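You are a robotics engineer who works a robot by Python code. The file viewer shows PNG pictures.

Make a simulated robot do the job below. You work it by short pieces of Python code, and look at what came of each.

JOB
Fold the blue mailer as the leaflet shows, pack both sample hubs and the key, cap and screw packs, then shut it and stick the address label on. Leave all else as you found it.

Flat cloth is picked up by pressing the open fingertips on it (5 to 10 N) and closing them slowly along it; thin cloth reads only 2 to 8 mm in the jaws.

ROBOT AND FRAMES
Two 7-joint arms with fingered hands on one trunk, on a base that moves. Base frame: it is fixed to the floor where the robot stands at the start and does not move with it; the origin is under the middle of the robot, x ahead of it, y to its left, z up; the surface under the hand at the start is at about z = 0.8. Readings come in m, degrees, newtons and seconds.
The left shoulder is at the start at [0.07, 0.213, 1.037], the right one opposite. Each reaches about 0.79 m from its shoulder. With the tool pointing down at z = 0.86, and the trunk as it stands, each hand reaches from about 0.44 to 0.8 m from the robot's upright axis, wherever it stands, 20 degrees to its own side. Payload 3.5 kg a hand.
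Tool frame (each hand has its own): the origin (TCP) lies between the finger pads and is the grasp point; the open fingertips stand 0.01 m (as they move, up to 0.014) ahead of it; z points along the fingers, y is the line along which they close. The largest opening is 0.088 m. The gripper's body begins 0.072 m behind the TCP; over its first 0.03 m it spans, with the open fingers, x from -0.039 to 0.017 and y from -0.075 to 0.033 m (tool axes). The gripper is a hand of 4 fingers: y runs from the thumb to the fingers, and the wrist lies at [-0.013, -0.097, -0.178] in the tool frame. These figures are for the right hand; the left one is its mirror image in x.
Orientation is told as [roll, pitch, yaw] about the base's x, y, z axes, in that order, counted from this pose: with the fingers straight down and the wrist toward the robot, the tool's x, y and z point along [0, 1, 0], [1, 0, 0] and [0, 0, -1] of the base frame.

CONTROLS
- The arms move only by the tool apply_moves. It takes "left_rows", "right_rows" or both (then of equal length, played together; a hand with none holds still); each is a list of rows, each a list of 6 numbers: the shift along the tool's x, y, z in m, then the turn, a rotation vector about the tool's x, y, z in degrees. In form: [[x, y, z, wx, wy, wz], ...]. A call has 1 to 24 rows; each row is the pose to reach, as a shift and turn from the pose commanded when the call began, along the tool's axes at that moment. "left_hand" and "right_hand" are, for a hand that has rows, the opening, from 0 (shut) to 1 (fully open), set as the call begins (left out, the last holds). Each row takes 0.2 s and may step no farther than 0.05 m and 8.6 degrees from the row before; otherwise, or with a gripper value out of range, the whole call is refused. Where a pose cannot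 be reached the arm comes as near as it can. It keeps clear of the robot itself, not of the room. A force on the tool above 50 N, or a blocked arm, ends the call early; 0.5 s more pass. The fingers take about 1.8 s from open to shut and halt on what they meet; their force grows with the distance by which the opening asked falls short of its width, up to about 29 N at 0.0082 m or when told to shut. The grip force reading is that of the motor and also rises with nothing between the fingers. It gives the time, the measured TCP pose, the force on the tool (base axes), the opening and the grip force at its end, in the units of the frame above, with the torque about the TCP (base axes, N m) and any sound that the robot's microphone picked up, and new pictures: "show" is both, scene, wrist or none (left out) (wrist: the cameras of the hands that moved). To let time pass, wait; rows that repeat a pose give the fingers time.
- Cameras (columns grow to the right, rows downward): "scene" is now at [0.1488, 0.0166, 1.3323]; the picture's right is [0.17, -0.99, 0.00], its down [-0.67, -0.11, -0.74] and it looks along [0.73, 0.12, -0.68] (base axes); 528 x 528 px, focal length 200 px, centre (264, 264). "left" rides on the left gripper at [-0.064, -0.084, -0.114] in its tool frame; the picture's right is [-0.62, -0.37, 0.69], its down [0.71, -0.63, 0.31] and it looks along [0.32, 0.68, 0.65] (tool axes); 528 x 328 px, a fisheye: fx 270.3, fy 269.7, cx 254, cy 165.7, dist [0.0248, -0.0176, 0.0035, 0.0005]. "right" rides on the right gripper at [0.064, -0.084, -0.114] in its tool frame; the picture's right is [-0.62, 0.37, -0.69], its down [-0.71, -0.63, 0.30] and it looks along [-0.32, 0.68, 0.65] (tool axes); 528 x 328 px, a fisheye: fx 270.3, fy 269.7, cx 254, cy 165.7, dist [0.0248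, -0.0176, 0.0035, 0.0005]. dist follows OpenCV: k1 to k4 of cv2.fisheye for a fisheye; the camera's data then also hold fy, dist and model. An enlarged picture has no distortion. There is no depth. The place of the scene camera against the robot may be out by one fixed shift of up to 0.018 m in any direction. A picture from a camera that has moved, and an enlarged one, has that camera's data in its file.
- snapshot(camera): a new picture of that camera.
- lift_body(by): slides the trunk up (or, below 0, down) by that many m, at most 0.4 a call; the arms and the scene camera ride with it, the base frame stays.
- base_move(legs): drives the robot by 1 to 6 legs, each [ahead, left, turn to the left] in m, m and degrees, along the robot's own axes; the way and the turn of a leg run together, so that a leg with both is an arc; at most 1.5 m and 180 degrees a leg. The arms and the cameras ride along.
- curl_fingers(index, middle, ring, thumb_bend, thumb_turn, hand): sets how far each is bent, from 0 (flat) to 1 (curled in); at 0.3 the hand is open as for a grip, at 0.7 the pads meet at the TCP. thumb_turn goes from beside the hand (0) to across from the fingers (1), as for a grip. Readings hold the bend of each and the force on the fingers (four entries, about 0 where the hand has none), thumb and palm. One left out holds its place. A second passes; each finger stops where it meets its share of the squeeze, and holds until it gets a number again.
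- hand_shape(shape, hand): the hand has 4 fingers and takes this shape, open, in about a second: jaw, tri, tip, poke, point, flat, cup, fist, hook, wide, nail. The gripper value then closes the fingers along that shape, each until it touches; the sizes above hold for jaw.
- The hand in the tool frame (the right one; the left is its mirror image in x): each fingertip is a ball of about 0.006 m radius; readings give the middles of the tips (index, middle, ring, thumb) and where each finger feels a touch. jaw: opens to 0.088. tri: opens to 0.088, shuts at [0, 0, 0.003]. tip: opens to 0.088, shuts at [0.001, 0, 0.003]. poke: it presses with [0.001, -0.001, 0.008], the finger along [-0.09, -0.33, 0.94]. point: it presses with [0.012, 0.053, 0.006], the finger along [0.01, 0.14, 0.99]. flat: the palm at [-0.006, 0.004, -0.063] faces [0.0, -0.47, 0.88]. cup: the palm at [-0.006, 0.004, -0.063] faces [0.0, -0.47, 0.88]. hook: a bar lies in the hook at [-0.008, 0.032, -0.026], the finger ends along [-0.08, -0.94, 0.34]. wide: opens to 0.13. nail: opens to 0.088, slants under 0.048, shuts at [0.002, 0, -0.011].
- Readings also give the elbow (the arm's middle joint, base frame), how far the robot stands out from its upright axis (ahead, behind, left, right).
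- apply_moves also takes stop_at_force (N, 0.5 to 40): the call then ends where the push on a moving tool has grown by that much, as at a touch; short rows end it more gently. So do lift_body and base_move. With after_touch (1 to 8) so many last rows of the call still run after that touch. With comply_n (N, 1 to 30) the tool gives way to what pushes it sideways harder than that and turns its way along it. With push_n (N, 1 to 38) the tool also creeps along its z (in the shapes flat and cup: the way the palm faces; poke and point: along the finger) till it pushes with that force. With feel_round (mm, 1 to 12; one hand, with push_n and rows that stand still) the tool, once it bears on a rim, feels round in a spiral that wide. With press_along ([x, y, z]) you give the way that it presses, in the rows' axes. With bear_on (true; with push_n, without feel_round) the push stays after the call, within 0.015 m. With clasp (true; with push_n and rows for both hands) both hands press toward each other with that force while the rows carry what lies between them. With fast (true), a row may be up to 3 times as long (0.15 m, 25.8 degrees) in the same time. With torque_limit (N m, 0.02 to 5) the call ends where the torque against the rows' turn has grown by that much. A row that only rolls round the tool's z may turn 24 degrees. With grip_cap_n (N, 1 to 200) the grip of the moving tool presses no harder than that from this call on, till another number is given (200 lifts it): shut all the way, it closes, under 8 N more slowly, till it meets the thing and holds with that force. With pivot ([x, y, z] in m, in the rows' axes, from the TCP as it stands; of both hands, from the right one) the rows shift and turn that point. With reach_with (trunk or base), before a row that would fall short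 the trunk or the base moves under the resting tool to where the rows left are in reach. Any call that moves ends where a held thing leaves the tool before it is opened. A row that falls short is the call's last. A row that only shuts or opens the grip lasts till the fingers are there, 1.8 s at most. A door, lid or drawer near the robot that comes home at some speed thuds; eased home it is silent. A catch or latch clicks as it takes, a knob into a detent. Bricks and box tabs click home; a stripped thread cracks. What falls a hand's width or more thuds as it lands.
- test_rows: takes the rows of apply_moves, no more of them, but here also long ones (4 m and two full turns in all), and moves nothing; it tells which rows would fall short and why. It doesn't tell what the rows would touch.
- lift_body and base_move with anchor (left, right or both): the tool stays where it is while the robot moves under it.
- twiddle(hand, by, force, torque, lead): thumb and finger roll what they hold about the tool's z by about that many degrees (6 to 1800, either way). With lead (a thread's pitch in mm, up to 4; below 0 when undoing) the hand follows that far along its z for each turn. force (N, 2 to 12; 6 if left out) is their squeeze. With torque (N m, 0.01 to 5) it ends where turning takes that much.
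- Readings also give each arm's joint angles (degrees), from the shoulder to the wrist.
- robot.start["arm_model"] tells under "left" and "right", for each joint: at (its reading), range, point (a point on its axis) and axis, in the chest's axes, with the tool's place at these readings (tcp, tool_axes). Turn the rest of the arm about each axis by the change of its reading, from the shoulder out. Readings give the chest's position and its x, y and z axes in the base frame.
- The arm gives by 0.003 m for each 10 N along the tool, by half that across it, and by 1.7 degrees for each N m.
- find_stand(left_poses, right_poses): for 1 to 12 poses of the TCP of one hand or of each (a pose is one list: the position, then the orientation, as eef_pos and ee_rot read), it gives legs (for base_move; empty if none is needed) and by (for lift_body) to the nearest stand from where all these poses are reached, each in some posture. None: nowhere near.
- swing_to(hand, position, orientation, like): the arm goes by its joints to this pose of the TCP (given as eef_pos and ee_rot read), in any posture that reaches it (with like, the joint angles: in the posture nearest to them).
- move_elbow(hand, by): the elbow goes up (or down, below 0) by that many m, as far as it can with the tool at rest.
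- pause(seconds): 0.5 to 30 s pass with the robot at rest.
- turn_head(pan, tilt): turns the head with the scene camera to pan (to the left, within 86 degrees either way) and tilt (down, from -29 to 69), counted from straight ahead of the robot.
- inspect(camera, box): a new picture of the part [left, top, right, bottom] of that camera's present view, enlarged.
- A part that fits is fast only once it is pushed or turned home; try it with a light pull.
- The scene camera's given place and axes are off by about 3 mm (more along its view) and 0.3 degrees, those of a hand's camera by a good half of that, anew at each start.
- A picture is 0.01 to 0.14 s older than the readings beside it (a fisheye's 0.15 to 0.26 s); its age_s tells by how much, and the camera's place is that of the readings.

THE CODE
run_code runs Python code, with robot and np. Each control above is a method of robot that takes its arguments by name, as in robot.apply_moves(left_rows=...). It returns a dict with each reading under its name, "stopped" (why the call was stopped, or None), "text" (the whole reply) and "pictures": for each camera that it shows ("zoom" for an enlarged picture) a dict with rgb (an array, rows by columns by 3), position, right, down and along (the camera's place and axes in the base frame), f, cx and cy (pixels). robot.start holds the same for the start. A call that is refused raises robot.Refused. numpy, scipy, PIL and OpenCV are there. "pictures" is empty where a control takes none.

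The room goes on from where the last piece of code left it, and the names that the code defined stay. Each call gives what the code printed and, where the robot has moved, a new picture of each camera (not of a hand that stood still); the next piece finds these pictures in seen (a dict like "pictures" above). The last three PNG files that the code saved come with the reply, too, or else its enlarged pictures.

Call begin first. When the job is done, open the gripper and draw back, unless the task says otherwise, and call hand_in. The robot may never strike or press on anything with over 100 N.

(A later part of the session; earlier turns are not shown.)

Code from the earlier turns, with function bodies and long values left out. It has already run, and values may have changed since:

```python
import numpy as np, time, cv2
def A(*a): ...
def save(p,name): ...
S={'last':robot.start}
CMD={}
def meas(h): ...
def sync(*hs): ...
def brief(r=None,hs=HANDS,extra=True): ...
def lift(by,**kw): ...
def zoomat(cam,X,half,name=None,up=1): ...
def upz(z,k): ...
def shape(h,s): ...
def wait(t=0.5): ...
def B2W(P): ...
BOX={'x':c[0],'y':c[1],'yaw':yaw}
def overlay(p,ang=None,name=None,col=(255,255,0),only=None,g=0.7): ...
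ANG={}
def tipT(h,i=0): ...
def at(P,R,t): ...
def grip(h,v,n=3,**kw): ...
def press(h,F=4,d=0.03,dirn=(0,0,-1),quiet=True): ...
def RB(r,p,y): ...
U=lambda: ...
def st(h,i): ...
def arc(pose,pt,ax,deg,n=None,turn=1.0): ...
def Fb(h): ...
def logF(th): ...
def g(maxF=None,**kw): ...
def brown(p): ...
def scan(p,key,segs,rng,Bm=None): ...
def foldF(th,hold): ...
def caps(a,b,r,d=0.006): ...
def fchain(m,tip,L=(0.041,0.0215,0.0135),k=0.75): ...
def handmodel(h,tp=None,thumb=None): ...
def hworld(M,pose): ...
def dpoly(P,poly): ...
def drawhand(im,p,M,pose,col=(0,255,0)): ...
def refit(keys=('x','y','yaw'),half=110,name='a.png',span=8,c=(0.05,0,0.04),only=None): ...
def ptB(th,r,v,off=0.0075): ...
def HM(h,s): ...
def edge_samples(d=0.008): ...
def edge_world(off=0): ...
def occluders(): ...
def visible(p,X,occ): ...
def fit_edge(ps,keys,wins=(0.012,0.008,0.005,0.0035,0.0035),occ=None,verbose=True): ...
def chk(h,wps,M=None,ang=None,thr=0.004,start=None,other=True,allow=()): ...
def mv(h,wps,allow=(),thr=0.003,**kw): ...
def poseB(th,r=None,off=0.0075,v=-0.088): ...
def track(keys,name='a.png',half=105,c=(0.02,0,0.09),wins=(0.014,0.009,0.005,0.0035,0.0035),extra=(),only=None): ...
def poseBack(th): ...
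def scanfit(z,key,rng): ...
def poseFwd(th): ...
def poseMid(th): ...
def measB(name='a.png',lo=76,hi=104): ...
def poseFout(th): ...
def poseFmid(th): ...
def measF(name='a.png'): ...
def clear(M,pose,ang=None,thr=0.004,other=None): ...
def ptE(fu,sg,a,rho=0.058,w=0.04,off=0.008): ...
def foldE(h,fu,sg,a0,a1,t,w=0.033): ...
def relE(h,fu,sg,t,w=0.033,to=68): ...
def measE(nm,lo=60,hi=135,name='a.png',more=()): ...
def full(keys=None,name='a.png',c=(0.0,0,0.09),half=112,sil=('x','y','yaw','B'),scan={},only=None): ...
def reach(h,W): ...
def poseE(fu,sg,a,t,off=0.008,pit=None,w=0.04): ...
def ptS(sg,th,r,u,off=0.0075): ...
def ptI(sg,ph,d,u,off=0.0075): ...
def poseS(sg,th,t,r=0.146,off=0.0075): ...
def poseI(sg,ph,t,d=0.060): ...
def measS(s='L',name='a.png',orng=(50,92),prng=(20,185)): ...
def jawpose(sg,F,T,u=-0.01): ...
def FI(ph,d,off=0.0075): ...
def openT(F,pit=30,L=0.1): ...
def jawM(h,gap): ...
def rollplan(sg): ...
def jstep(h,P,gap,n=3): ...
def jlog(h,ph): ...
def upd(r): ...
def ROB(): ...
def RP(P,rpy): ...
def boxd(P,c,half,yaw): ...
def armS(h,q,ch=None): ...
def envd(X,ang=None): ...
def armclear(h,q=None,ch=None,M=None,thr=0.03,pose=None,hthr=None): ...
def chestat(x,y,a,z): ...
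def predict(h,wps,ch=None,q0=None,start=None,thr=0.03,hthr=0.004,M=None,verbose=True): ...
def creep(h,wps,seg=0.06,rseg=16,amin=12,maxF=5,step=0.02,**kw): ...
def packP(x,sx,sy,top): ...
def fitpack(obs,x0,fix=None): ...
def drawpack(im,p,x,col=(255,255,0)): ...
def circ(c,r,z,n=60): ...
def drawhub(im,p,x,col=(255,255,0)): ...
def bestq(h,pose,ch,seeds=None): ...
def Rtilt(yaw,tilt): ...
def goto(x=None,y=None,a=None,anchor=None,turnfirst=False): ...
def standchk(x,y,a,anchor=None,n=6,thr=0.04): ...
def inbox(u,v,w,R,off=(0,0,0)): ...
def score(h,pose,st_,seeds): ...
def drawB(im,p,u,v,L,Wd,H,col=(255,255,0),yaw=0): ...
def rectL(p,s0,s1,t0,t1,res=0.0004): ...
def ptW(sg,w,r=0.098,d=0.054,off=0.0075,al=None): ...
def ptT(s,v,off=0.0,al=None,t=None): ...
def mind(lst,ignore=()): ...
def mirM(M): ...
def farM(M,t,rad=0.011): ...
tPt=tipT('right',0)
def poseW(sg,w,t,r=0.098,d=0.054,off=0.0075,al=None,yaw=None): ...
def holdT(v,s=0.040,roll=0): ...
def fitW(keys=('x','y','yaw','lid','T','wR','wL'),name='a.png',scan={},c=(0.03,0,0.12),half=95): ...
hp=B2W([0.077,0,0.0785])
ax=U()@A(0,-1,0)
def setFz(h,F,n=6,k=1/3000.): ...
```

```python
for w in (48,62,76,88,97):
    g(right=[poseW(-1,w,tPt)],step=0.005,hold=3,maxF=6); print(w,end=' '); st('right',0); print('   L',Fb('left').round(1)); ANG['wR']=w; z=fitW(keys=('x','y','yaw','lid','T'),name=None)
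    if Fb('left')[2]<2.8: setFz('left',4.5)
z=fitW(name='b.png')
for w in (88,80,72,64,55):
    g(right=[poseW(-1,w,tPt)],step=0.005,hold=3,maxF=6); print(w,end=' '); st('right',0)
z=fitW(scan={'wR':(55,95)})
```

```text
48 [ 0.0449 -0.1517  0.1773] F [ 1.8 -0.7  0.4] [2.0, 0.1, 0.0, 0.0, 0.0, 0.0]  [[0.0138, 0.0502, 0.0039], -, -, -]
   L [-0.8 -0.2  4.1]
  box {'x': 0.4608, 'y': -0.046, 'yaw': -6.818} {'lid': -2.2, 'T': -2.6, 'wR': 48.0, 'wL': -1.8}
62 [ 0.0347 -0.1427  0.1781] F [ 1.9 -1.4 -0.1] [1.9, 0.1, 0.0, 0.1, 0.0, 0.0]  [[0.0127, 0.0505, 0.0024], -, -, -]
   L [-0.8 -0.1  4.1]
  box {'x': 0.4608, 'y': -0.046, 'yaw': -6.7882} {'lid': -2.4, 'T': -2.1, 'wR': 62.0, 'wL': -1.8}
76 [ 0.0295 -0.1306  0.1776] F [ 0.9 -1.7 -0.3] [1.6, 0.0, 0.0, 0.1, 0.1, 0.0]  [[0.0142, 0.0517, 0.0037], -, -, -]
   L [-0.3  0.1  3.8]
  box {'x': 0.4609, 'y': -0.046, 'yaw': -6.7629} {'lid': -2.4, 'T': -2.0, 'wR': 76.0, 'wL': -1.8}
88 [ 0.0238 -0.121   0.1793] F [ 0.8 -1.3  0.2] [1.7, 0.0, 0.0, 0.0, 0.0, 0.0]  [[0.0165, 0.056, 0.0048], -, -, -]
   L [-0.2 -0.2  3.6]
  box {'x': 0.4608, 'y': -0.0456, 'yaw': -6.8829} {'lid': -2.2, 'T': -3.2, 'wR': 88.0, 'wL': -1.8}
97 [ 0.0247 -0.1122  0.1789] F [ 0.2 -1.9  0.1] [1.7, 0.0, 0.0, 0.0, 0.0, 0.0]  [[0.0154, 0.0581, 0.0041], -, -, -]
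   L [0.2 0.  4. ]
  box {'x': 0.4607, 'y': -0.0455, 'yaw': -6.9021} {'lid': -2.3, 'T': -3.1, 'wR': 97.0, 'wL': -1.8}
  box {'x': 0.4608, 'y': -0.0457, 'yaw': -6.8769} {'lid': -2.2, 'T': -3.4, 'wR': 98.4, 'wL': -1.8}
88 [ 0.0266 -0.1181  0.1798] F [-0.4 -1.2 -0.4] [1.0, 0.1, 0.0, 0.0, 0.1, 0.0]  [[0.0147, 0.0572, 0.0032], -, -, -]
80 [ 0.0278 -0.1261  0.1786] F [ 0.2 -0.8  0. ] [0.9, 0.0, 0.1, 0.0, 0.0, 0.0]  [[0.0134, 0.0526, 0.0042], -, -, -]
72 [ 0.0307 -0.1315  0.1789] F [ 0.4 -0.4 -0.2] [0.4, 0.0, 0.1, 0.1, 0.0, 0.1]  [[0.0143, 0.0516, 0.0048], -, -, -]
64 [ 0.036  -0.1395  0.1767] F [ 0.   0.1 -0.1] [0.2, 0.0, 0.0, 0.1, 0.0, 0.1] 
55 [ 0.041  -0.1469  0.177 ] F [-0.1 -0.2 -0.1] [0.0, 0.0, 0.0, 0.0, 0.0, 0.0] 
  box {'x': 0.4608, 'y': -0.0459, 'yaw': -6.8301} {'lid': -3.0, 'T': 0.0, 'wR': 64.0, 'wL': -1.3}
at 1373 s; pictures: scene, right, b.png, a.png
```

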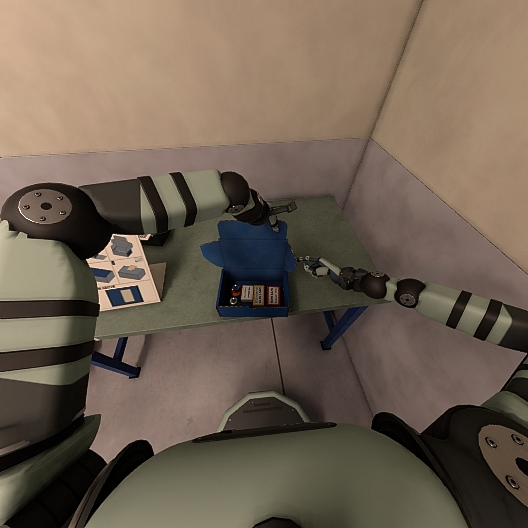

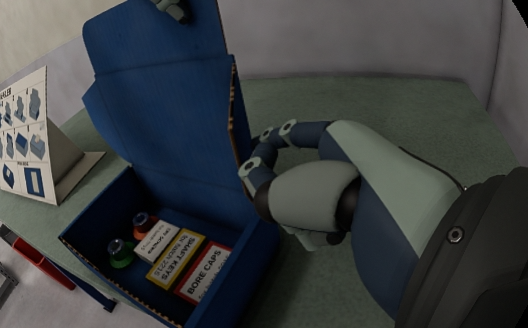

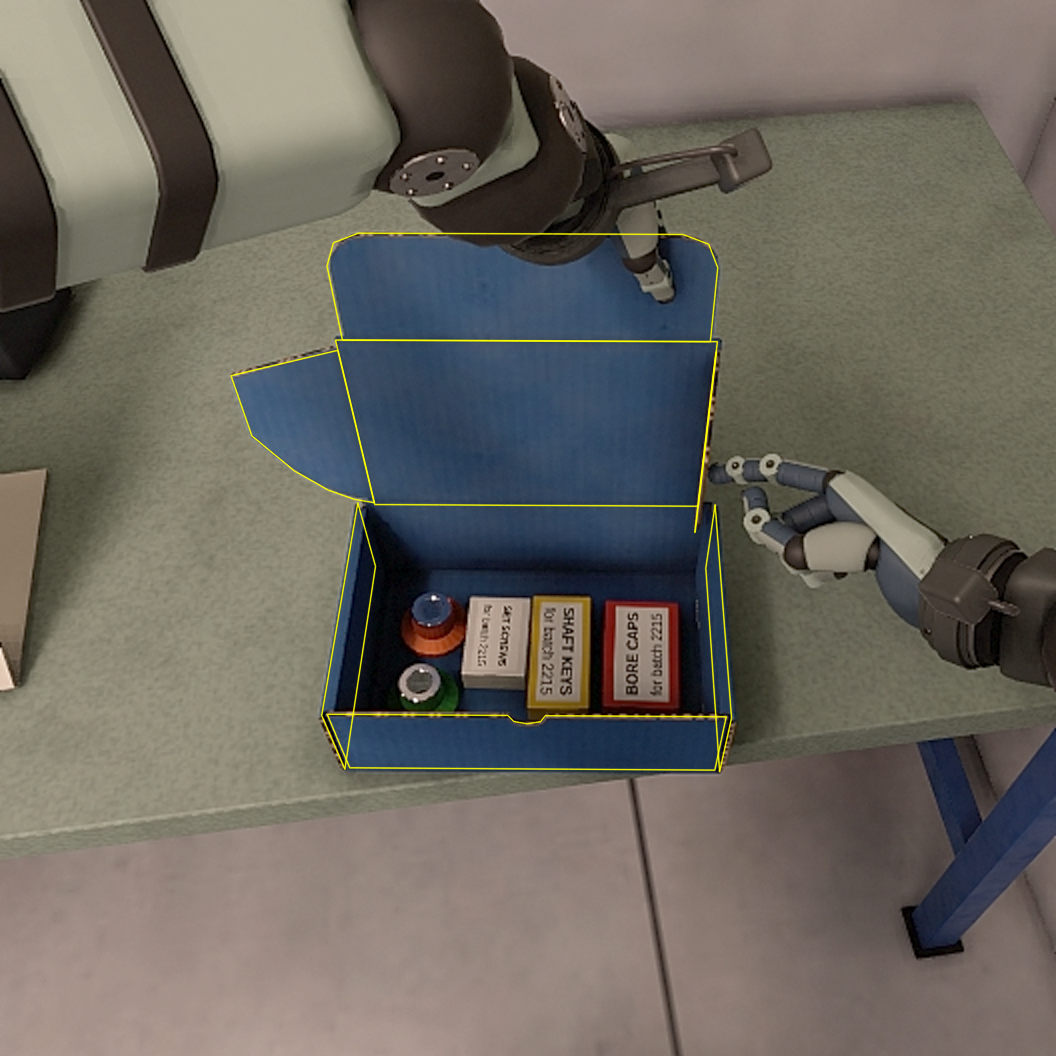

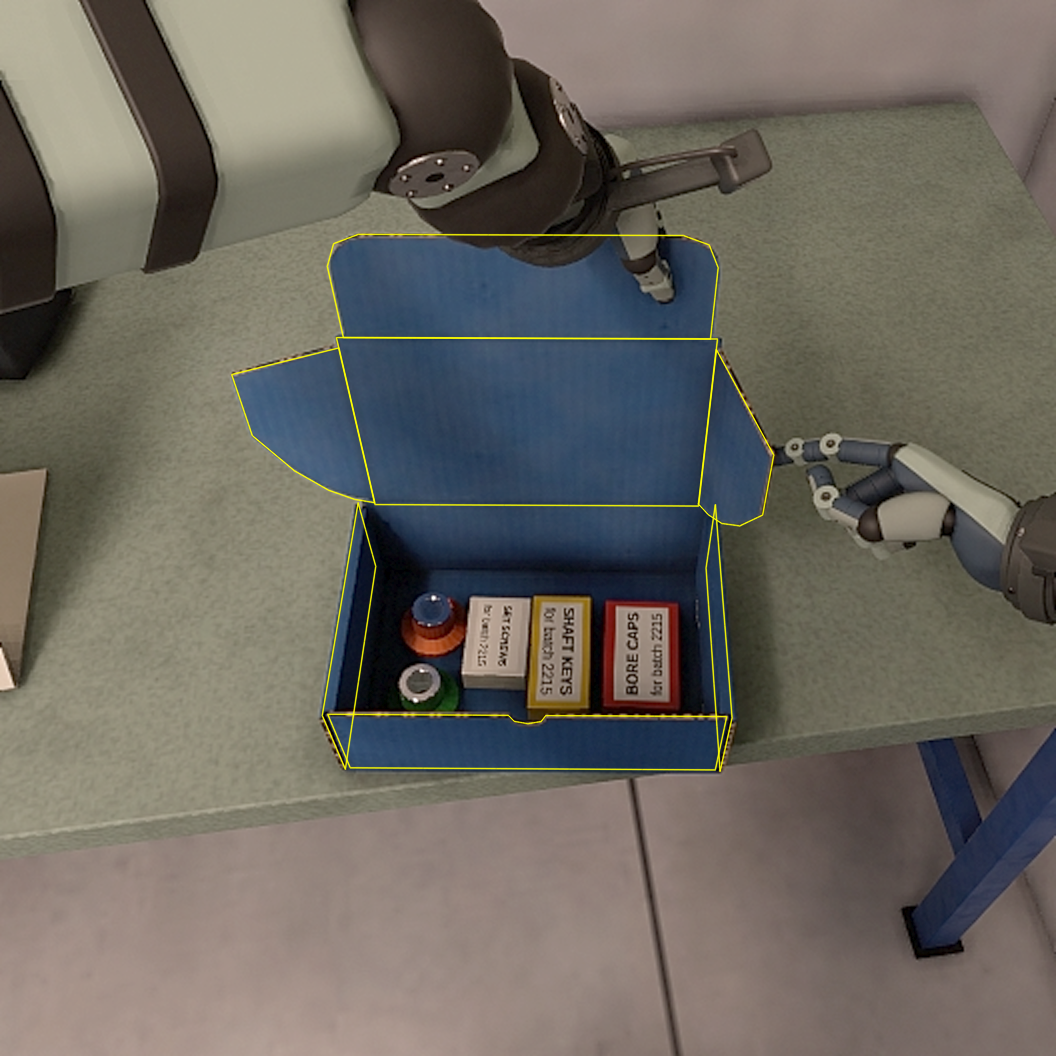

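```python
g(right=[poseW(-1,55,tPt,off=0.04),at(B2W([-0.01,-0.23,0.2]),RB(30,0,20),tPt)],step=0.02,maxF=4)
g(left=[(CMD['left'][0]+A(0,0,0.002),None)],hold=2); grip('left',0.45,4)
mv('left',[(CMD['left'][0]+A(0,0.01,0.065),None),(CMD['left'][0]+A(-0.07,0.1,0.08),RB(-25,0,-10))],allow=('-T',))
creep('left',[(A(0.43,0.17,1.04),RB(-30,0,-20))],seg=0.1)
shape('left','point'); tLp=tipT('left',0); print(tLp)
shape('right','jaw'); grip('right',0.4,3)
z=fitW()
HR=holdT(0.075,roll=25)
WR=[(B2W([-0.05,-0.15,0.31]),RB(15,0,20)),(HR[0]+A(-0.06,-0.06,0.075),RB(20,0,10)),(HR[0]+A(0.005,-0.01,0.06),HR[1]),HR]
c=chk('right',WR,thr=0.006); ok=reach('right',WR); print(c,ok); predict('right',WR)
WL=[poseW(1,0,tLp,d=0.11,off=0.02),poseW(1,0,tLp,off=0.02)]
print(chk('left',WL,thr=0.008),reach('left',WL+[poseW(1,w,tLp) for w in (0,50,100)])); predict('left',WL,thr=0.05)
```

```text
!! off left [-0.0029  0.0029  0.0016] 0.6
left at [0.4271, 0.1729, 1.0416] [-29.6, 0.0, -26.4] q [124  71  56 111  38 -22 -54] {}
[-0.0129  0.0549 -0.0013]
  box {'x': 0.4606, 'y': -0.0461, 'yaw': -6.9481} {'lid': -3.5, 'T': 1.2, 'wR': 64.8, 'wL': -0.4}
{} True
pred right {'upper-wallR': (17, 0.05), 'fore-wallR': (24, 0.05)} ikerr 0.0000 q [105   8  86  74  61  13 -11]
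{'wrist-leaf': (-5, 0.72), 'palm-leaf': (3, 0.72), 'thumb-wL': (6, 1.0)} True
pred left {'wrist-leaf': (3, 0.71), 'fore-leaf': (7, 0.71)} ikerr 0.0000 q [ 82  41  72  51  11 -63 -46]
at 1389 s; pictures: scene, right, left, a.png
```

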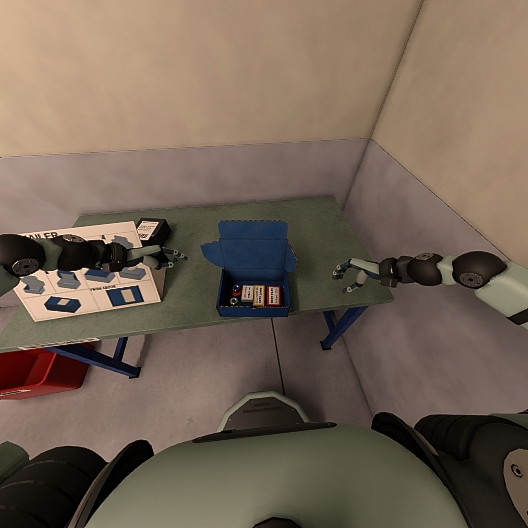

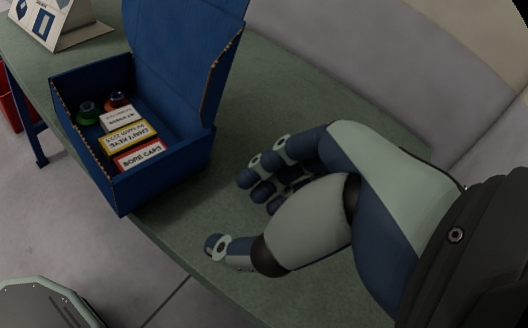

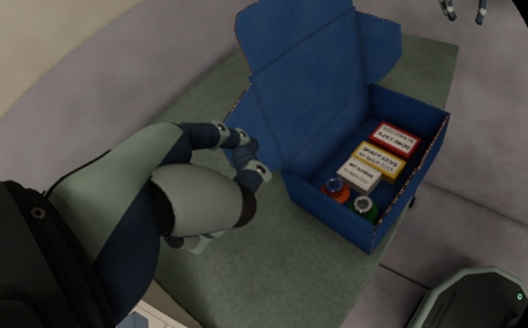

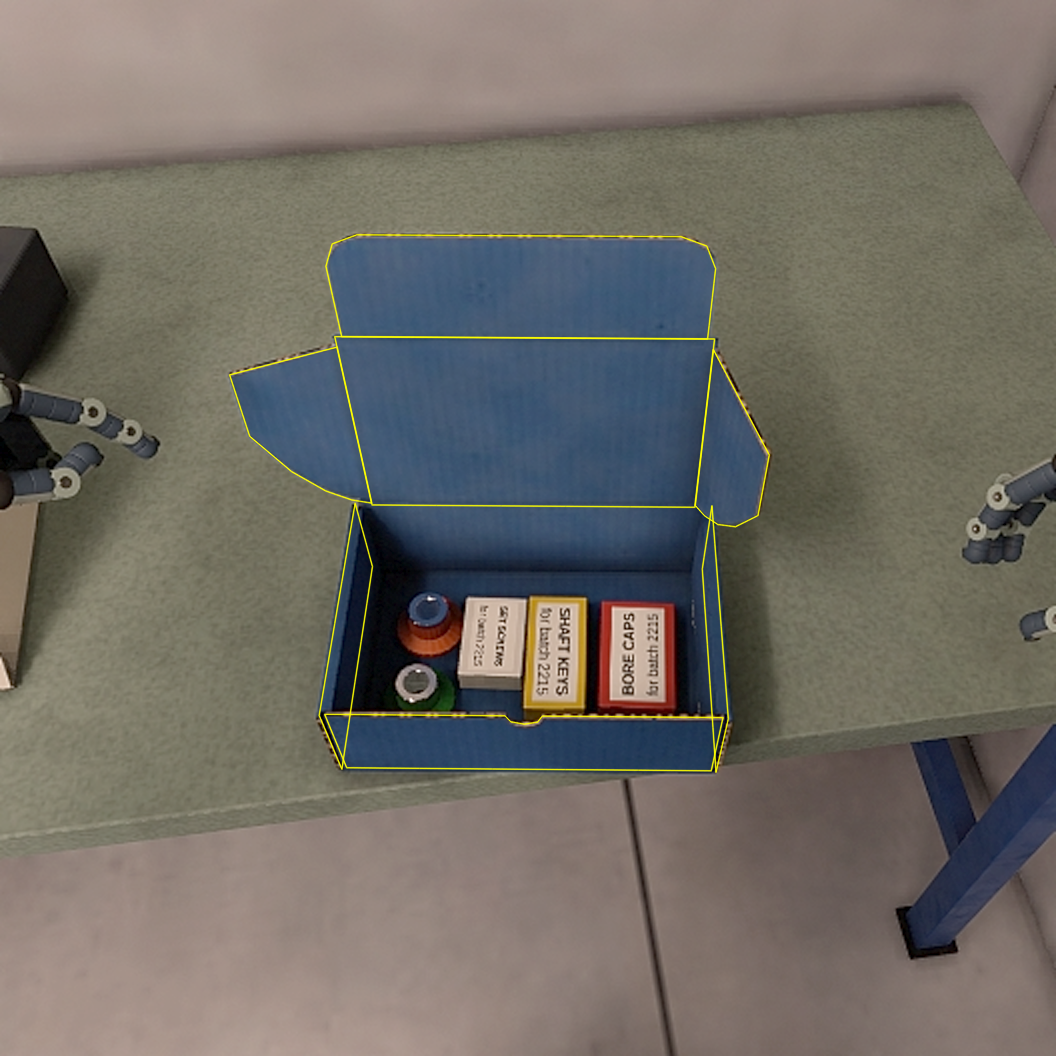

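```python
print(armclear('right',thr=0.06),S['last']['right_elbow'])
creep('right',WR[:3],seg=0.1,rseg=25,amin=10); g(right=[HR],step=0.012,hold=2,maxF=3)
r=grip('right',0,7,grip_cap_n=20); brief(r,('right',))
g(right=[(CMD['right'][0],RB(25,3.5,-8))],hold=4); print(Fb('right')); setFz('right',4.5)
def poseW(sg,w,t,r=0.098,d=0.054,off=0.0075,al=None,yaw=None,roll=60,y0=24): return at(ptW(sg,w,r,d,off,al),RB(-sg*roll,0,-sg*(np.interp(w,[0,70],[y0,0]) if yaw is None else yaw)),t)
for roll,y0 in ((60,10),(45,10),(45,18),(35,18),(35,25)):
    WL=[poseW(1,0,tLp,d=0.085,off=0.0,roll=roll,y0=y0),poseW(1,0,tLp,d=0.083,off=0.022,roll=roll,y0=y0),poseW(1,0,tLp,off=0.022,roll=roll,y0=y0)]
    print(roll,y0,chk('left',WL,thr=0.008)); predict('left',WL,thr=0.05)
```

```text
{'upper-wallR': 14, 'fore-wallR': 21} [0.0546, -0.5414, 1.1971]
right at [0.5623, 0.0046, 1.133] [25.0, 2.3, -7.0] q [113   8  86  70  64   4 -10] {'hand-box': 29}
R p [0.5586, 0.0143, 1.0721] rot [24.8, 2.4, -6.9] F [0.5, -1.0, -0.2] gap 0.0 ff [12.4, 4.0, 2.6, 0.0, 18.9, 0.0] q [106, 9, 85, 75, 60, 12, -9]
[ 0.2968 -0.6992  0.32  ]
   Fz [ 0.5 -0.5  2.9]
   Fz [ 0.9 -0.6  4.5]
60 10 {'thumb-wL': (1, 1.0)}
pred left {'wrist-leaf': (44, 0.83), 'hand-box': (1, 1.0)} ikerr 0.0000 q [ 85  52  68  75   1 -38 -34]
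45 10 {'thumb-wL': (-2, 1.0)}
pred left {'hand-box': (-2, 1.0)} ikerr 0.0000 q [ 96  52  61  83  12 -26 -42]
45 18 {'thumb-wL': (0, 1.0)}
pred left {'wrist-leaf': (48, 0.83), 'hand-box': (0, 1.0)} ikerr 0.0000 q [ 95  48  62  73  14 -39 -47]
35 18 {'thumb-wL': (-2, 1.0)}
pred left {'hand-box': (-2, 1.0)} ikerr 0.0000 q [101  48  59  79  19 -30 -52]
35 25 {'thumb-wL': (0, 1.0)}
pred left {'hand-box': (0, 1.0)} ikerr 0.0000 q [100  44  58  70  20 -40 -57]
at 1405 s; pictures: scene, right
```

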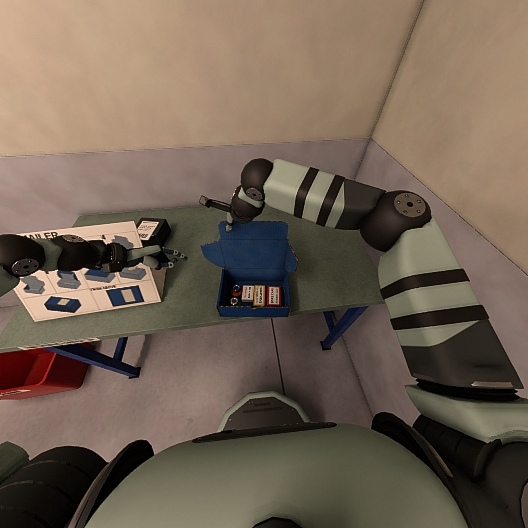

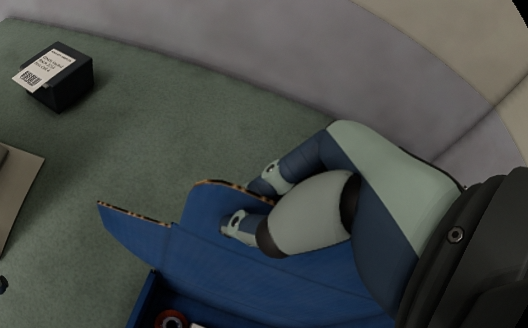

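```python
kw=dict(roll=45,y0=18)
WL=[poseW(1,0,tLp,d=0.088,off=0.0,**kw),poseW(1,0,tLp,d=0.084,off=0.014,**kw),poseW(1,0,tLp,off=0.014,**kw)]
print(chk('left',WL,thr=0.008))
creep('left',WL[:1],amin=25); g(left=WL[1:],step=0.008,hold=2,maxF=3); st('left',0); print(armclear('left',thr=0.06))
z=fitW(name=None)
for w in (12,25,36,48,62,76,88,97):
    g(left=[poseW(1,w,tLp,**kw)],step=0.005,hold=3,maxF=6); print(w,end=' '); st('left',0); print('   R',Fb('right').round(1)); ANG['wL']=w; b0=dict(BOX); z=fitW(keys=('x','y','yaw','lid','T'),name=None)
    if abs(BOX['yaw']-b0['yaw'])>1.5: print('box turned'); break
    if Fb('right')[2]<2.8: setFz('right',4.5)
z=fitW(name='b.png')
```

```text
{'index-wL': (3, 1.0), 'thumb-wL': (5, 1.0)}
left at [0.5218, 0.1677, 0.964] [-45.3, 0.1, -25.3] q [ 97  53  58  75  12 -42 -49] {'hand-box': 12}
[0.0969 0.1609 0.1737] F [-0.6 -0.3  0.1] [0.0, 0.0, 0.0, 0.0, 0.1, 0.0] 
{'hand-box': 2}
  box {'x': 0.4604, 'y': -0.0458, 'yaw': -6.7094} {'lid': -2.8, 'T': -0.6, 'wR': 64.7, 'wL': -1.8}
12 [0.0781 0.1616 0.1735] F [ 1.5 -0.5 -0.4] [1.7, 0.1, 0.1, 0.0, 0.1, 0.0]  [[-0.0132, 0.0485, 0.0021], -, -, -]
   R [-0.  -0.7  4.7]
  box {'x': 0.4607, 'y': -0.0458, 'yaw': -6.9268} {'lid': -2.7, 'T': -0.9, 'wR': 64.7, 'wL': 12.0}
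25 [0.0662 0.1594 0.1751] F [ 2.8 -0.3 -0.2] [2.5, 0.0, 0.0, 0.0, 0.0, 0.0]  [[-0.0131, 0.0491, -0.0001], -, -, -]
   R [-0.7 -0.8  4. ]
  box {'x': 0.4606, 'y': -0.0457, 'yaw': -7.0187} {'lid': -2.8, 'T': -0.5, 'wR': 64.7, 'wL': 25.0}
36 [0.0568 0.1562 0.1737] F [ 2.7  0.4 -0.5] [2.3, 0.0, 0.1, 0.1, 0.1, 0.0]  [[-0.0137, 0.049, 0.0016], -, -, -]
   R [-0.8 -1.3  3.7]
  box {'x': 0.4606, 'y': -0.0457, 'yaw': -7.0024} {'lid': -2.6, 'T': -1.3, 'wR': 64.7, 'wL': 36.0}
48 [0.0457 0.1493 0.1746] F [ 2.5  0.9 -0.1] [2.1, 0.0, 0.1, 0.1, 0.0, 0.0]  [[-0.014, 0.0496, 0.002], -, -, -]
   R [-0.9 -1.7  3.1]
  box {'x': 0.4607, 'y': -0.0456, 'yaw': -6.625} {'lid': -2.5, 'T': -1.8, 'wR': 64.7, 'wL': 48.0}
62 [0.0371 0.1388 0.1765] F [ 1.8  1.1 -0.2] [1.9, 0.0, 0.1, 0.0, 0.0, 0.0]  [[-0.0152, 0.0515, 0.003], -, -, -]
   R [-0.4 -1.1  3.3]
  box {'x': 0.4608, 'y': -0.0457, 'yaw': -6.6694} {'lid': -2.6, 'T': -1.4, 'wR': 64.7, 'wL': 62.0}
76 [0.0291 0.1274 0.1743] F [1.  1.6 0.1] [1.9, 0.0, 0.0, 0.0, 0.1, 0.1]  [[-0.0158, 0.0514, 0.0042], -, -, -]
   R [-0.3 -0.7  3.5]
  box {'x': 0.4606, 'y': -0.0458, 'yaw': -6.6052} {'lid': -2.5, 'T': -1.8, 'wR': 64.7, 'wL': 76.0}
88 [0.0265 0.1183 0.1761] F [0.7 1.7 0.2] [1.8, 0.0, 0.1, 0.0, 0.1, 0.0]  [[-0.016, 0.0564, 0.0042], -, -, -]
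   R [-0.1 -0.6  3.6]
  box {'x': 0.4606, 'y': -0.0459, 'yaw': -6.5094} {'lid': -2.5, 'T': -2.1, 'wR': 64.7, 'wL': 88.0}
97 [0.0242 0.1085 0.1757] F [0.1 2.  0.2] [1.3, 0.0, 0.1, 0.0, 0.1, 0.0]  [[-0.0162, 0.0555, 0.0048], -, -, -]
   R [ 0.3 -0.8  3.6]
  box {'x': 0.4606, 'y': -0.0459, 'yaw': -6.5026} {'lid': -2.5, 'T': -2.1, 'wR': 64.7, 'wL': 97.0}
  box {'x': 0.4606, 'y': -0.0458, 'yaw': -6.525} {'lid': -2.4, 'T': -2.3, 'wR': 64.8, 'wL': 99.9}
at 1423 s; pictures: scene, left, b.png
```

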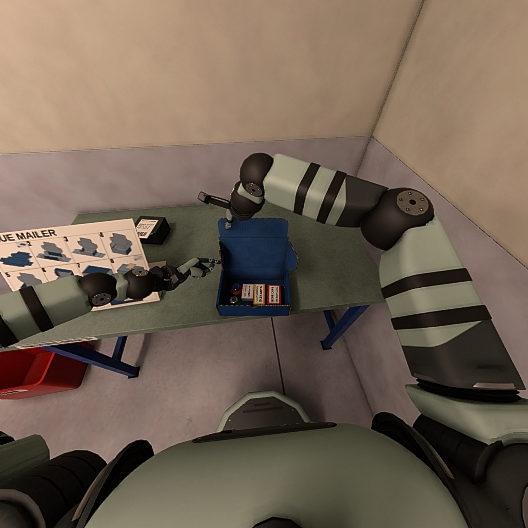

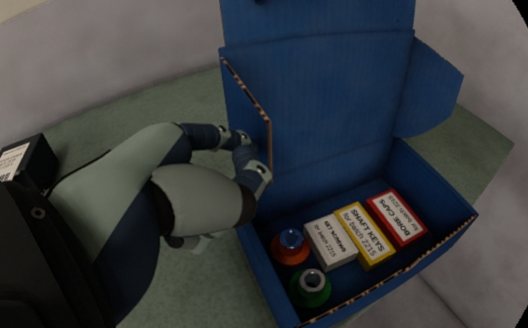

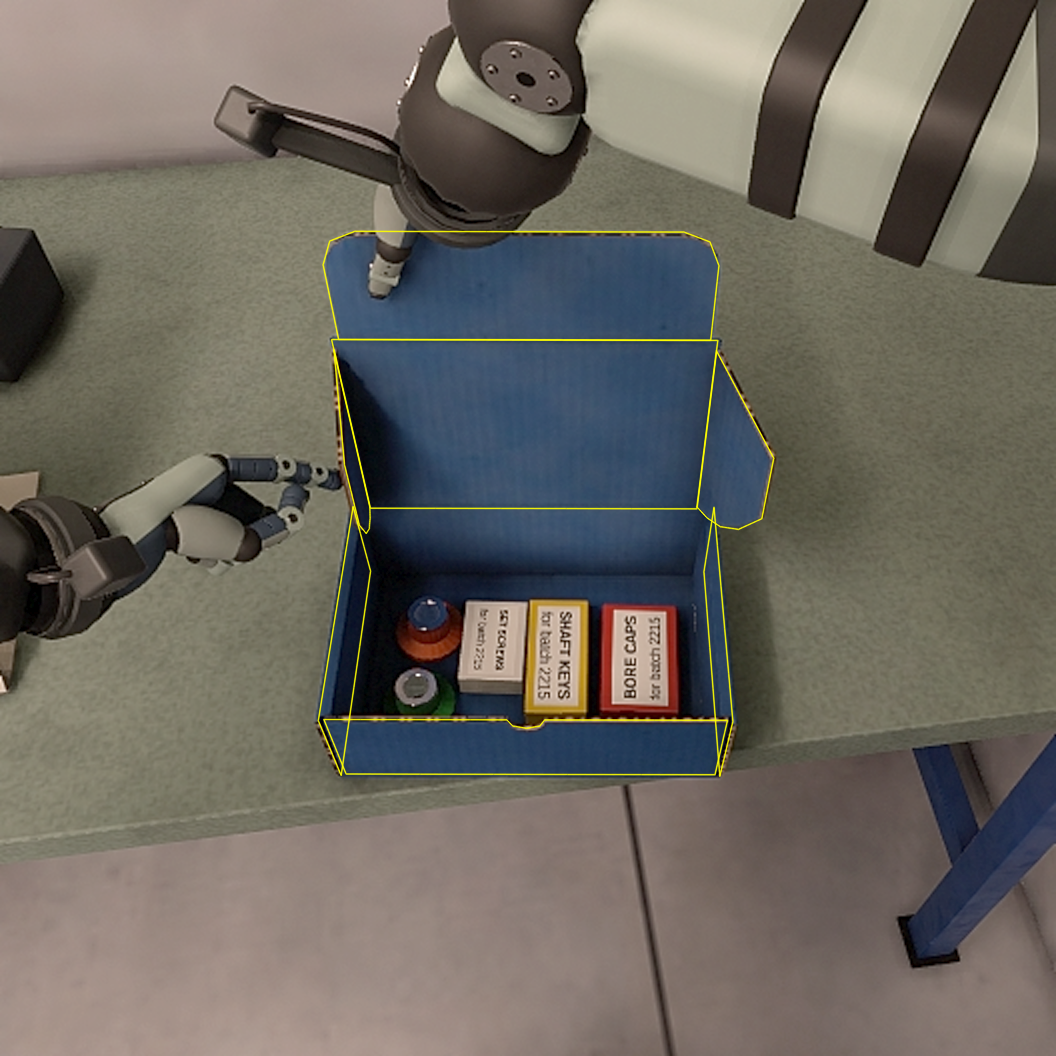

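```python
g(left=[poseW(1,w,tLp,**kw) for w in (88,78,68,56)],step=0.006,hold=2,maxF=6)
g(left=[poseW(1,56,tLp,off=0.03,**kw)],step=0.01,maxF=4); ANG['wL']=66
g(right=[(CMD['right'][0]+A(0,0,0.002),None)],hold=2); grip('right',0.4,4)
z=fitW(scan={'wL':(50,90)})
def poseT(al,t,lead,v=-0.005,s=0.053,roll=25):
    R=RB(roll,-(al+t+lead),0); return (ptT(s,v,al=al,t=t)-R@A(0,0,0.003),R)
HR=poseT(ANG['lid'],ANG['T'],0)
mv('right',[(HR[0]+A(0,0.03,0),HR[1]),HR],step=0.015)
TP=[(-2,10,10),(-2,20,15),(-2,30,15),(-2,45,12),(-2,60,6),(-2,75,0),(-2,88,-6),(-2,98,-10)]
W=[poseT(*x) for x in TP]; print(reach('right',W)); predict('right',W,hthr=-1)
Mj=jawM('right',0.003); oth=(handmodel('left'),meas('left'))
for x,P in zip(TP,W): print(x,[c for c in clear(Mj,P,dict(ANG,lid=x[0],T=x[1]),0.01,oth) if '-T' not in c])
```

```text
box {'x': 0.4601, 'y': -0.0444, 'yaw': -7.1057} {'lid': -3.3, 'T': 0.7, 'wR': 64.6, 'wL': 65.2}
right hand would fall short: row 7, 8 (row 7: joint 6 at its end (1 is at the shoulder); short by 0.005 m and 3.0 degrees; another posture of the arm reaches the last pose; with reach_with the robot looks for a place from which the rows are in reach)
False
pred right {} ikerr 0.0483 q [110 -19  12 106   0 112  -4]
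(-2, 10, 10) []
(-2, 20, 15) []
(-2, 30, 15) []
(-2, 45, 12) []
(-2, 60, 6) []
(-2, 75, 0) []
(-2, 88, -6) []
(-2, 98, -10) []
at 1431 s; pictures: scene, right, left, a.png
```

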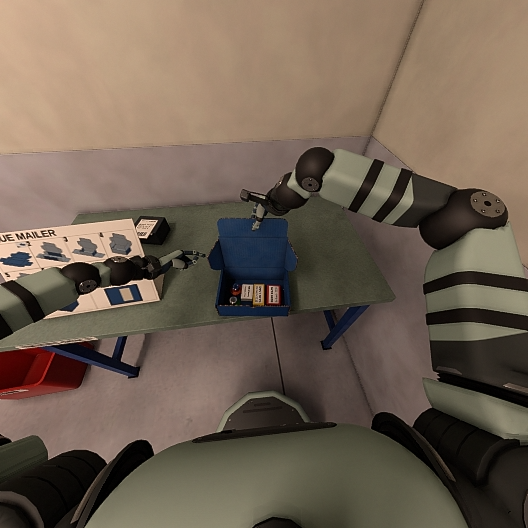

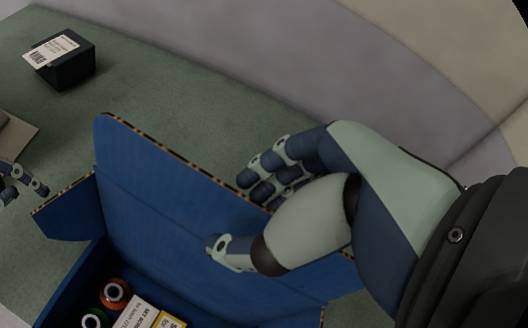

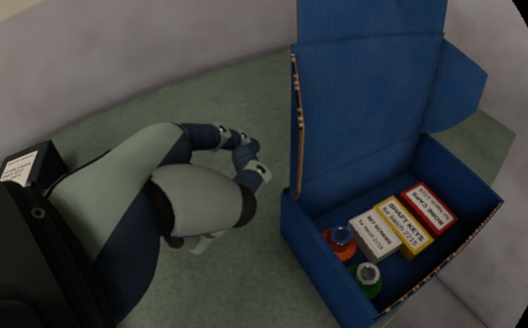

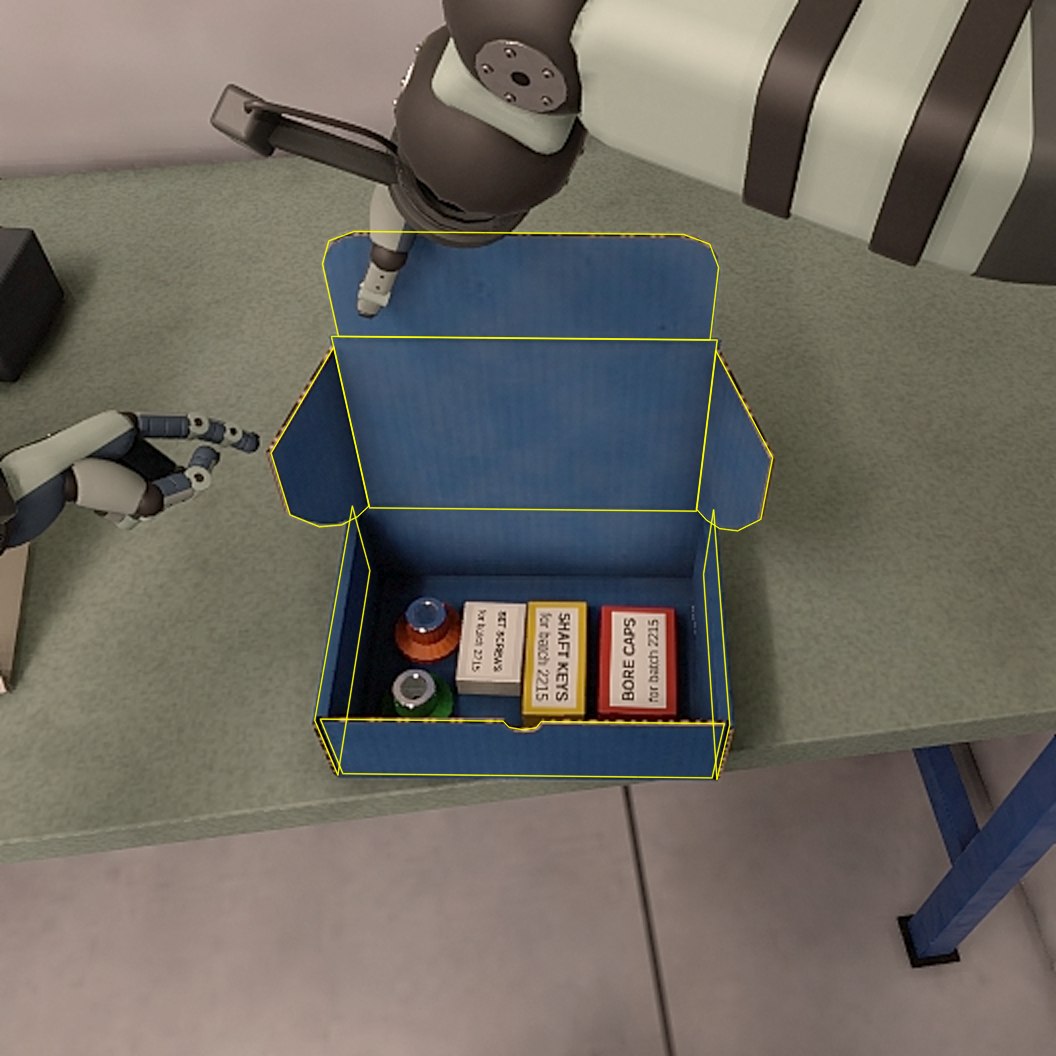

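```python
if not standchk(-0.12,-0.015,-4,'both',thr=0.001): goto(-0.12,-0.015,-4,'both')
lift(-0.05,anchor='both')
z=fitW()
for roll in (25,40):
    W=[poseT(ANG['lid'],ANG['T'],0,roll=roll)]+[poseT(*x,roll=roll) for x in TP]; print(roll,reach('right',W)); predict('right',W,hthr=-1)
brief(); print(S['last']['chest position'])
```

```text
standchk {}
base [-0.1228, -0.0123, -4.1] None
  box {'x': 0.4595, 'y': -0.0443, 'yaw': -7.258} {'lid': -3.3, 'T': 2.6, 'wR': 65.1, 'wL': 65.6}
25 True
pred right {} ikerr 0.0000 q [111 -20   6  93  -3 107   0]
40 True
pred right {'fore-box': (16, 1.0), 'wrist-box': (19, 1.0)} ikerr 0.0000 q [  70   22   63   78  -76   11 -109]
L p [0.4802, 0.1271, 0.9655] rot [-45.3, 0.1, -10.4] F [-0.7, 0.8, 0.3] gap 0.0 ff [0.1, 0.1, 0.0, 0.0, 0.0, 0.1] q [105, 56, 62, 90, 18, -18, -33]
R p [0.5465, -0.0599, 1.0837] rot [24.9, 3.0, -7.4] F [-0.1, 0.5, 0.5] gap 0.0346 ff [0.0, 0.1, 0.0, 0.0, 0.0, 0.1] q [113, 7, 80, 48, 60, -9, -29]
[-0.1194, -0.0137, 1.1396]
at 1436 s; pictures: scene, a.png
```

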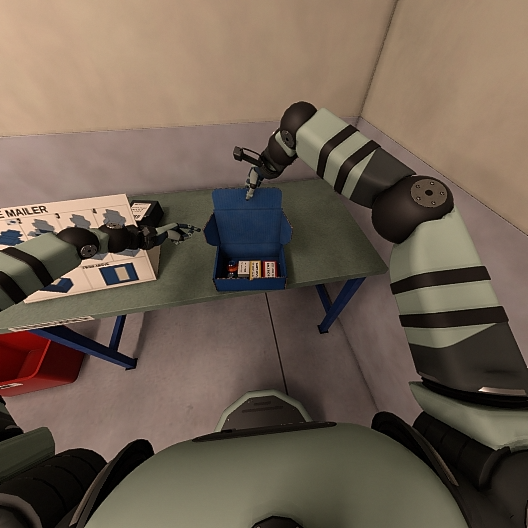

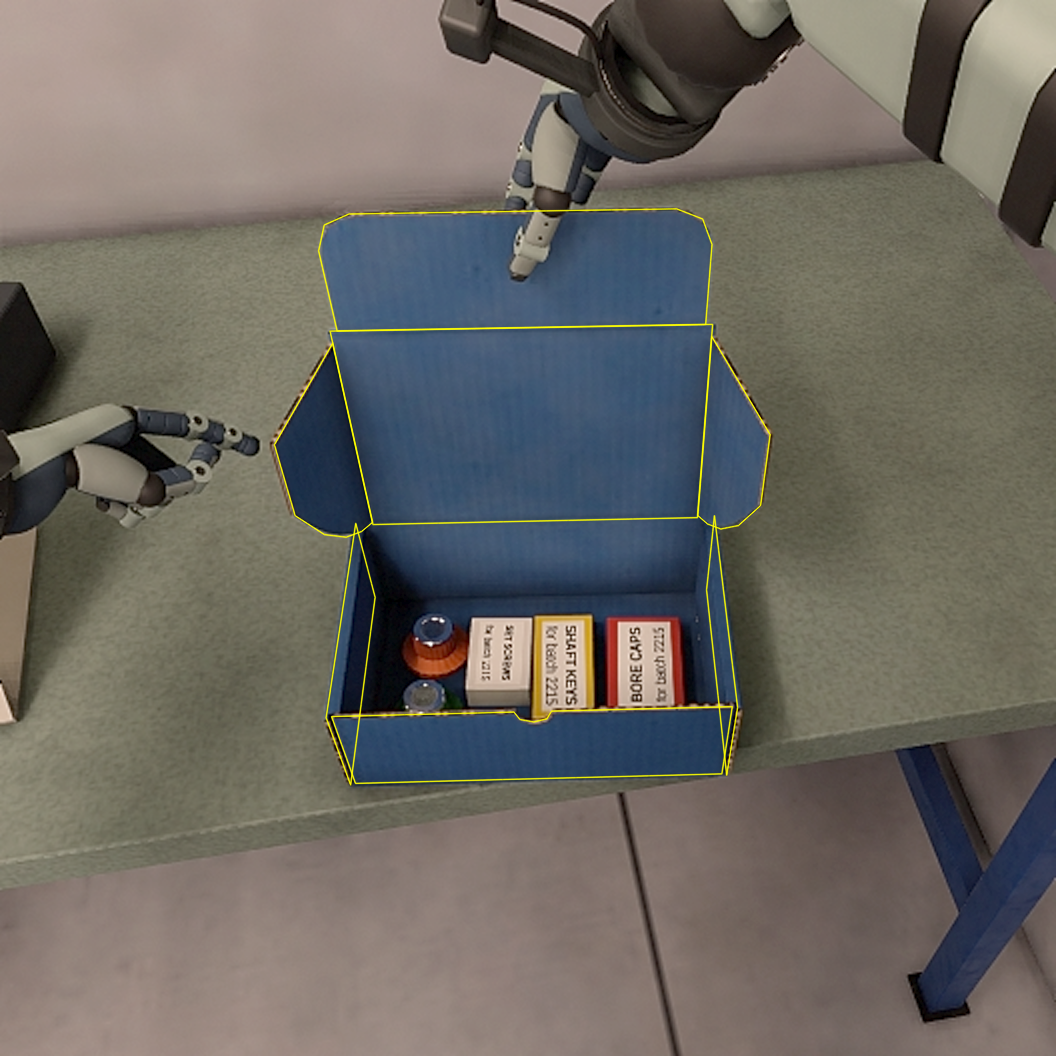

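```python
ANG['T']=1.0
g(right=[poseT(ANG['lid'],1.0,0)],step=0.01,hold=2); r=grip('right',0,7,grip_cap_n=28); brief(r,('right',))
def fit2(keys=('x','y','yaw','lid','T'),name='a.png',cams=('left',),wins=(0.008,0.005,0.003,0.003),c=(0.03,0,0.14),half=95,only=['lid','T','wR','wL','F','oR','oL']):
    z=zoomat('scene',B2W(c),half,up=2); ps=[z]+[upz(zoomat(h,B2W(c),164),2) for h in cams]
    fit_edge(ps,keys,wins=wins,verbose=False)
    print('  box',{k:round(float(v),4) for k,v in BOX.items()},{k:round(float(ANG[k]),1) for k in ('lid','T','wR','wL')})
    if name:
        ims=[overlay(p,only=only) for p in ps]; save(np.hstack([cv2.resize(i,(800,800),interpolation=cv2.INTER_AREA) for i in ims]),name)
    return ps
for x in [(-3,10,10),(-3,20,15),(-3,30,15)]:
    g(right=[poseT(*x)],step=0.005,rstep=4,hold=3,maxF=14); print(x,Fb('right').round(1),S['last']['right_finger forces'],S['last']['right_finger_gap'])
    ANG.update(lid=x[0],T=x[1]); ps=fit2()
```

```text
R p [0.5447, -0.0621, 1.0837] rot [24.7, 2.4, -7.2] F [-0.4, -1.0, -0.7] gap 0.0 ff [13.7, 9.2, 4.4, 0.1, 26.0, 0.0] q [113, 8, 81, 51, 59, -8, -28]
(-3, 10, 10) [ 0.2 -1.2 -0.3] [15.6, 7.9, 3.5, 0.0, 27.2, 0.0] 0.0
  box {'x': 0.4604, 'y': -0.0446, 'yaw': -6.8135} {'lid': -0.6, 'T': 5.0, 'wR': 65.1, 'wL': 65.6}
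(-3, 20, 15) [-0.7 -0.5  2.1] [19.2, 7.6, 2.8, 0.1, 29.9, 0.0] 0.0
  box {'x': 0.4613, 'y': -0.0445, 'yaw': -6.3778} {'lid': -0.1, 'T': 13.5, 'wR': 65.1, 'wL': 65.6}
(-3, 30, 15) [-1.5 -0.4  4.7] [18.9, 8.2, 3.2, 0.1, 29.6, 0.1] 0.0
  box {'x': 0.4629, 'y': -0.0447, 'yaw': -6.1515} {'lid': 1.0, 'T': 18.8, 'wR': 65.1, 'wL': 65.6}
at 1446 s; pictures: scene, right, a.png
```

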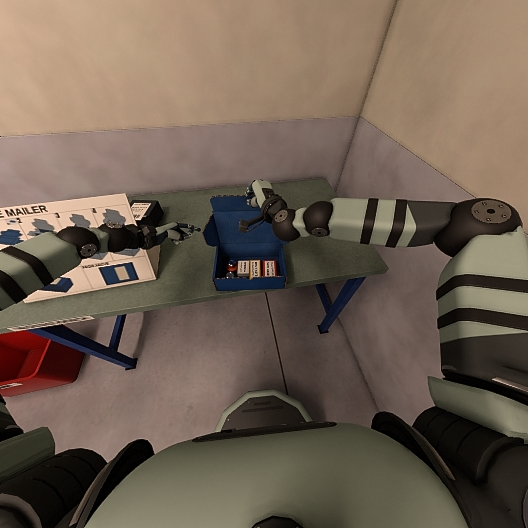

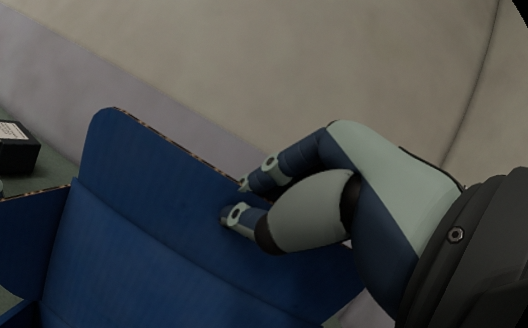

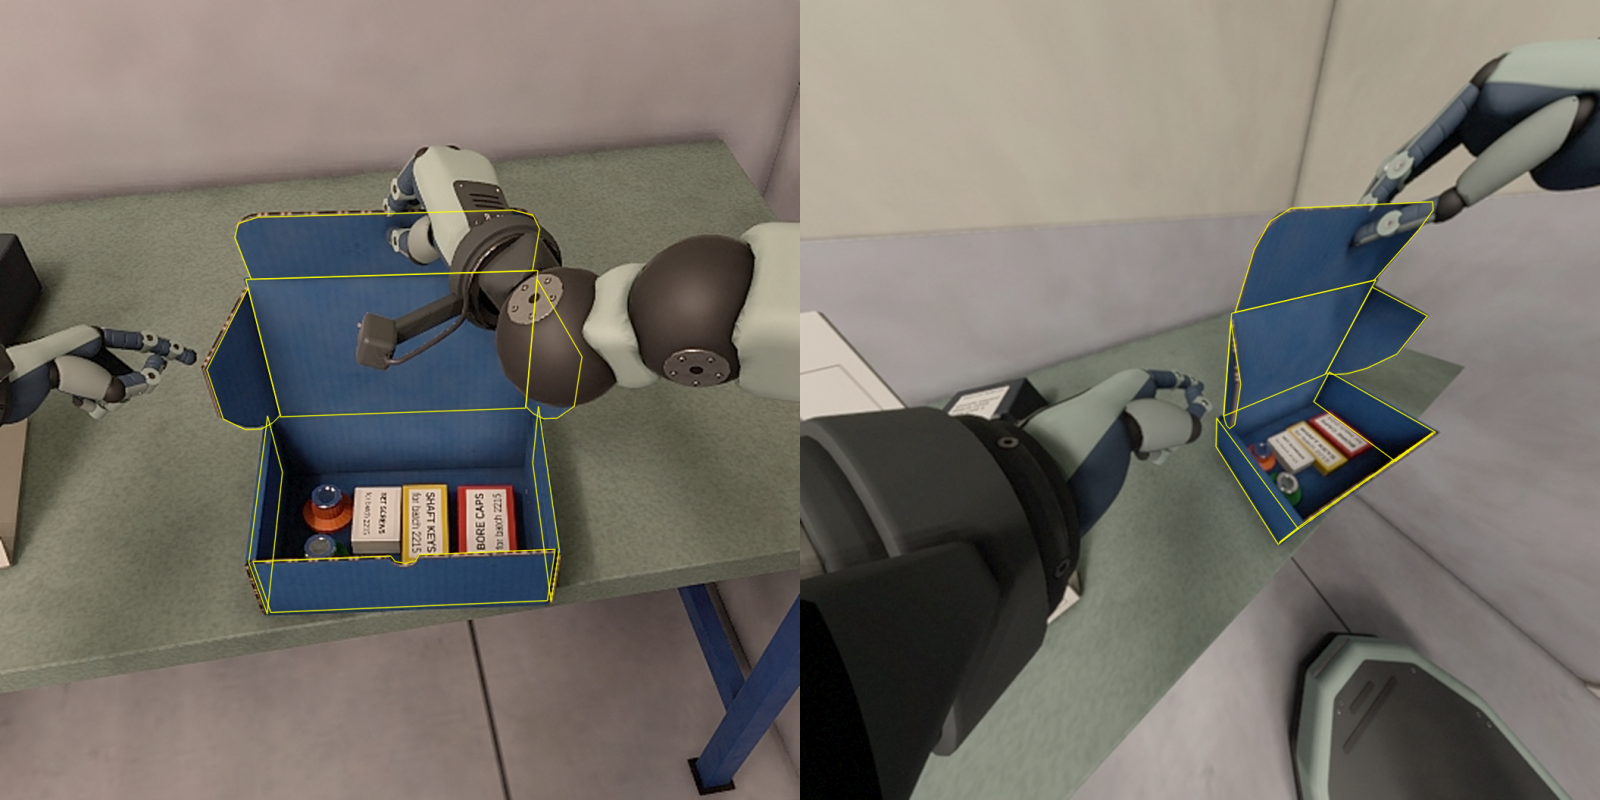

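```python
for x in [(-4,42,10),(-4,55,5),(-4,68,0),(-4,80,-4)]:
    g(right=[poseT(*x)],step=0.005,rstep=4,hold=3,maxF=14); print(x,Fb('right').round(1),S['last']['right_finger forces'],armclear('right',hthr=-1))
    ANG.update(lid=x[0]+3,T=x[1]-7); ps=fit2()
    if ANG['lid']>8: break
```

```text
!! off right [-0.0022 -0.002   0.0064] 0.2
(-4, 42, 10) [-2.  -0.9  9.9] [21.8, 5.6, 4.1, 0.1, 29.0, 0.1] {}
  box {'x': 0.4634, 'y': -0.0443, 'yaw': -6.3669} {'lid': 1.6, 'T': 22.4, 'wR': 65.1, 'wL': 65.6}
(-4, 55, 5) [-0.8 -2.9  9.6] [17.3, 6.3, 7.2, 0.1, 24.7, 0.0] {}
  box {'x': 0.4631, 'y': -0.0444, 'yaw': -6.262} {'lid': -4.6, 'T': 57.4, 'wR': 65.1, 'wL': 65.6}
(-4, 68, 0) [-1.  -3.3  7.1] [16.6, 6.8, 7.0, 0.1, 24.6, 0.0] {}
  box {'x': 0.4631, 'y': -0.0443, 'yaw': -6.3449} {'lid': -5.1, 'T': 71.7, 'wR': 65.1, 'wL': 65.6}
(-4, 80, -4) [-0.4 -1.3  5.1] [15.9, 6.8, 6.9, 0.0, 24.9, 0.1] {}
  box {'x': 0.464, 'y': -0.0434, 'yaw': -5.832} {'lid': -5.4, 'T': 86.5, 'wR': 65.1, 'wL': 65.6}
at 1451 s; pictures: scene, right, a.png
```

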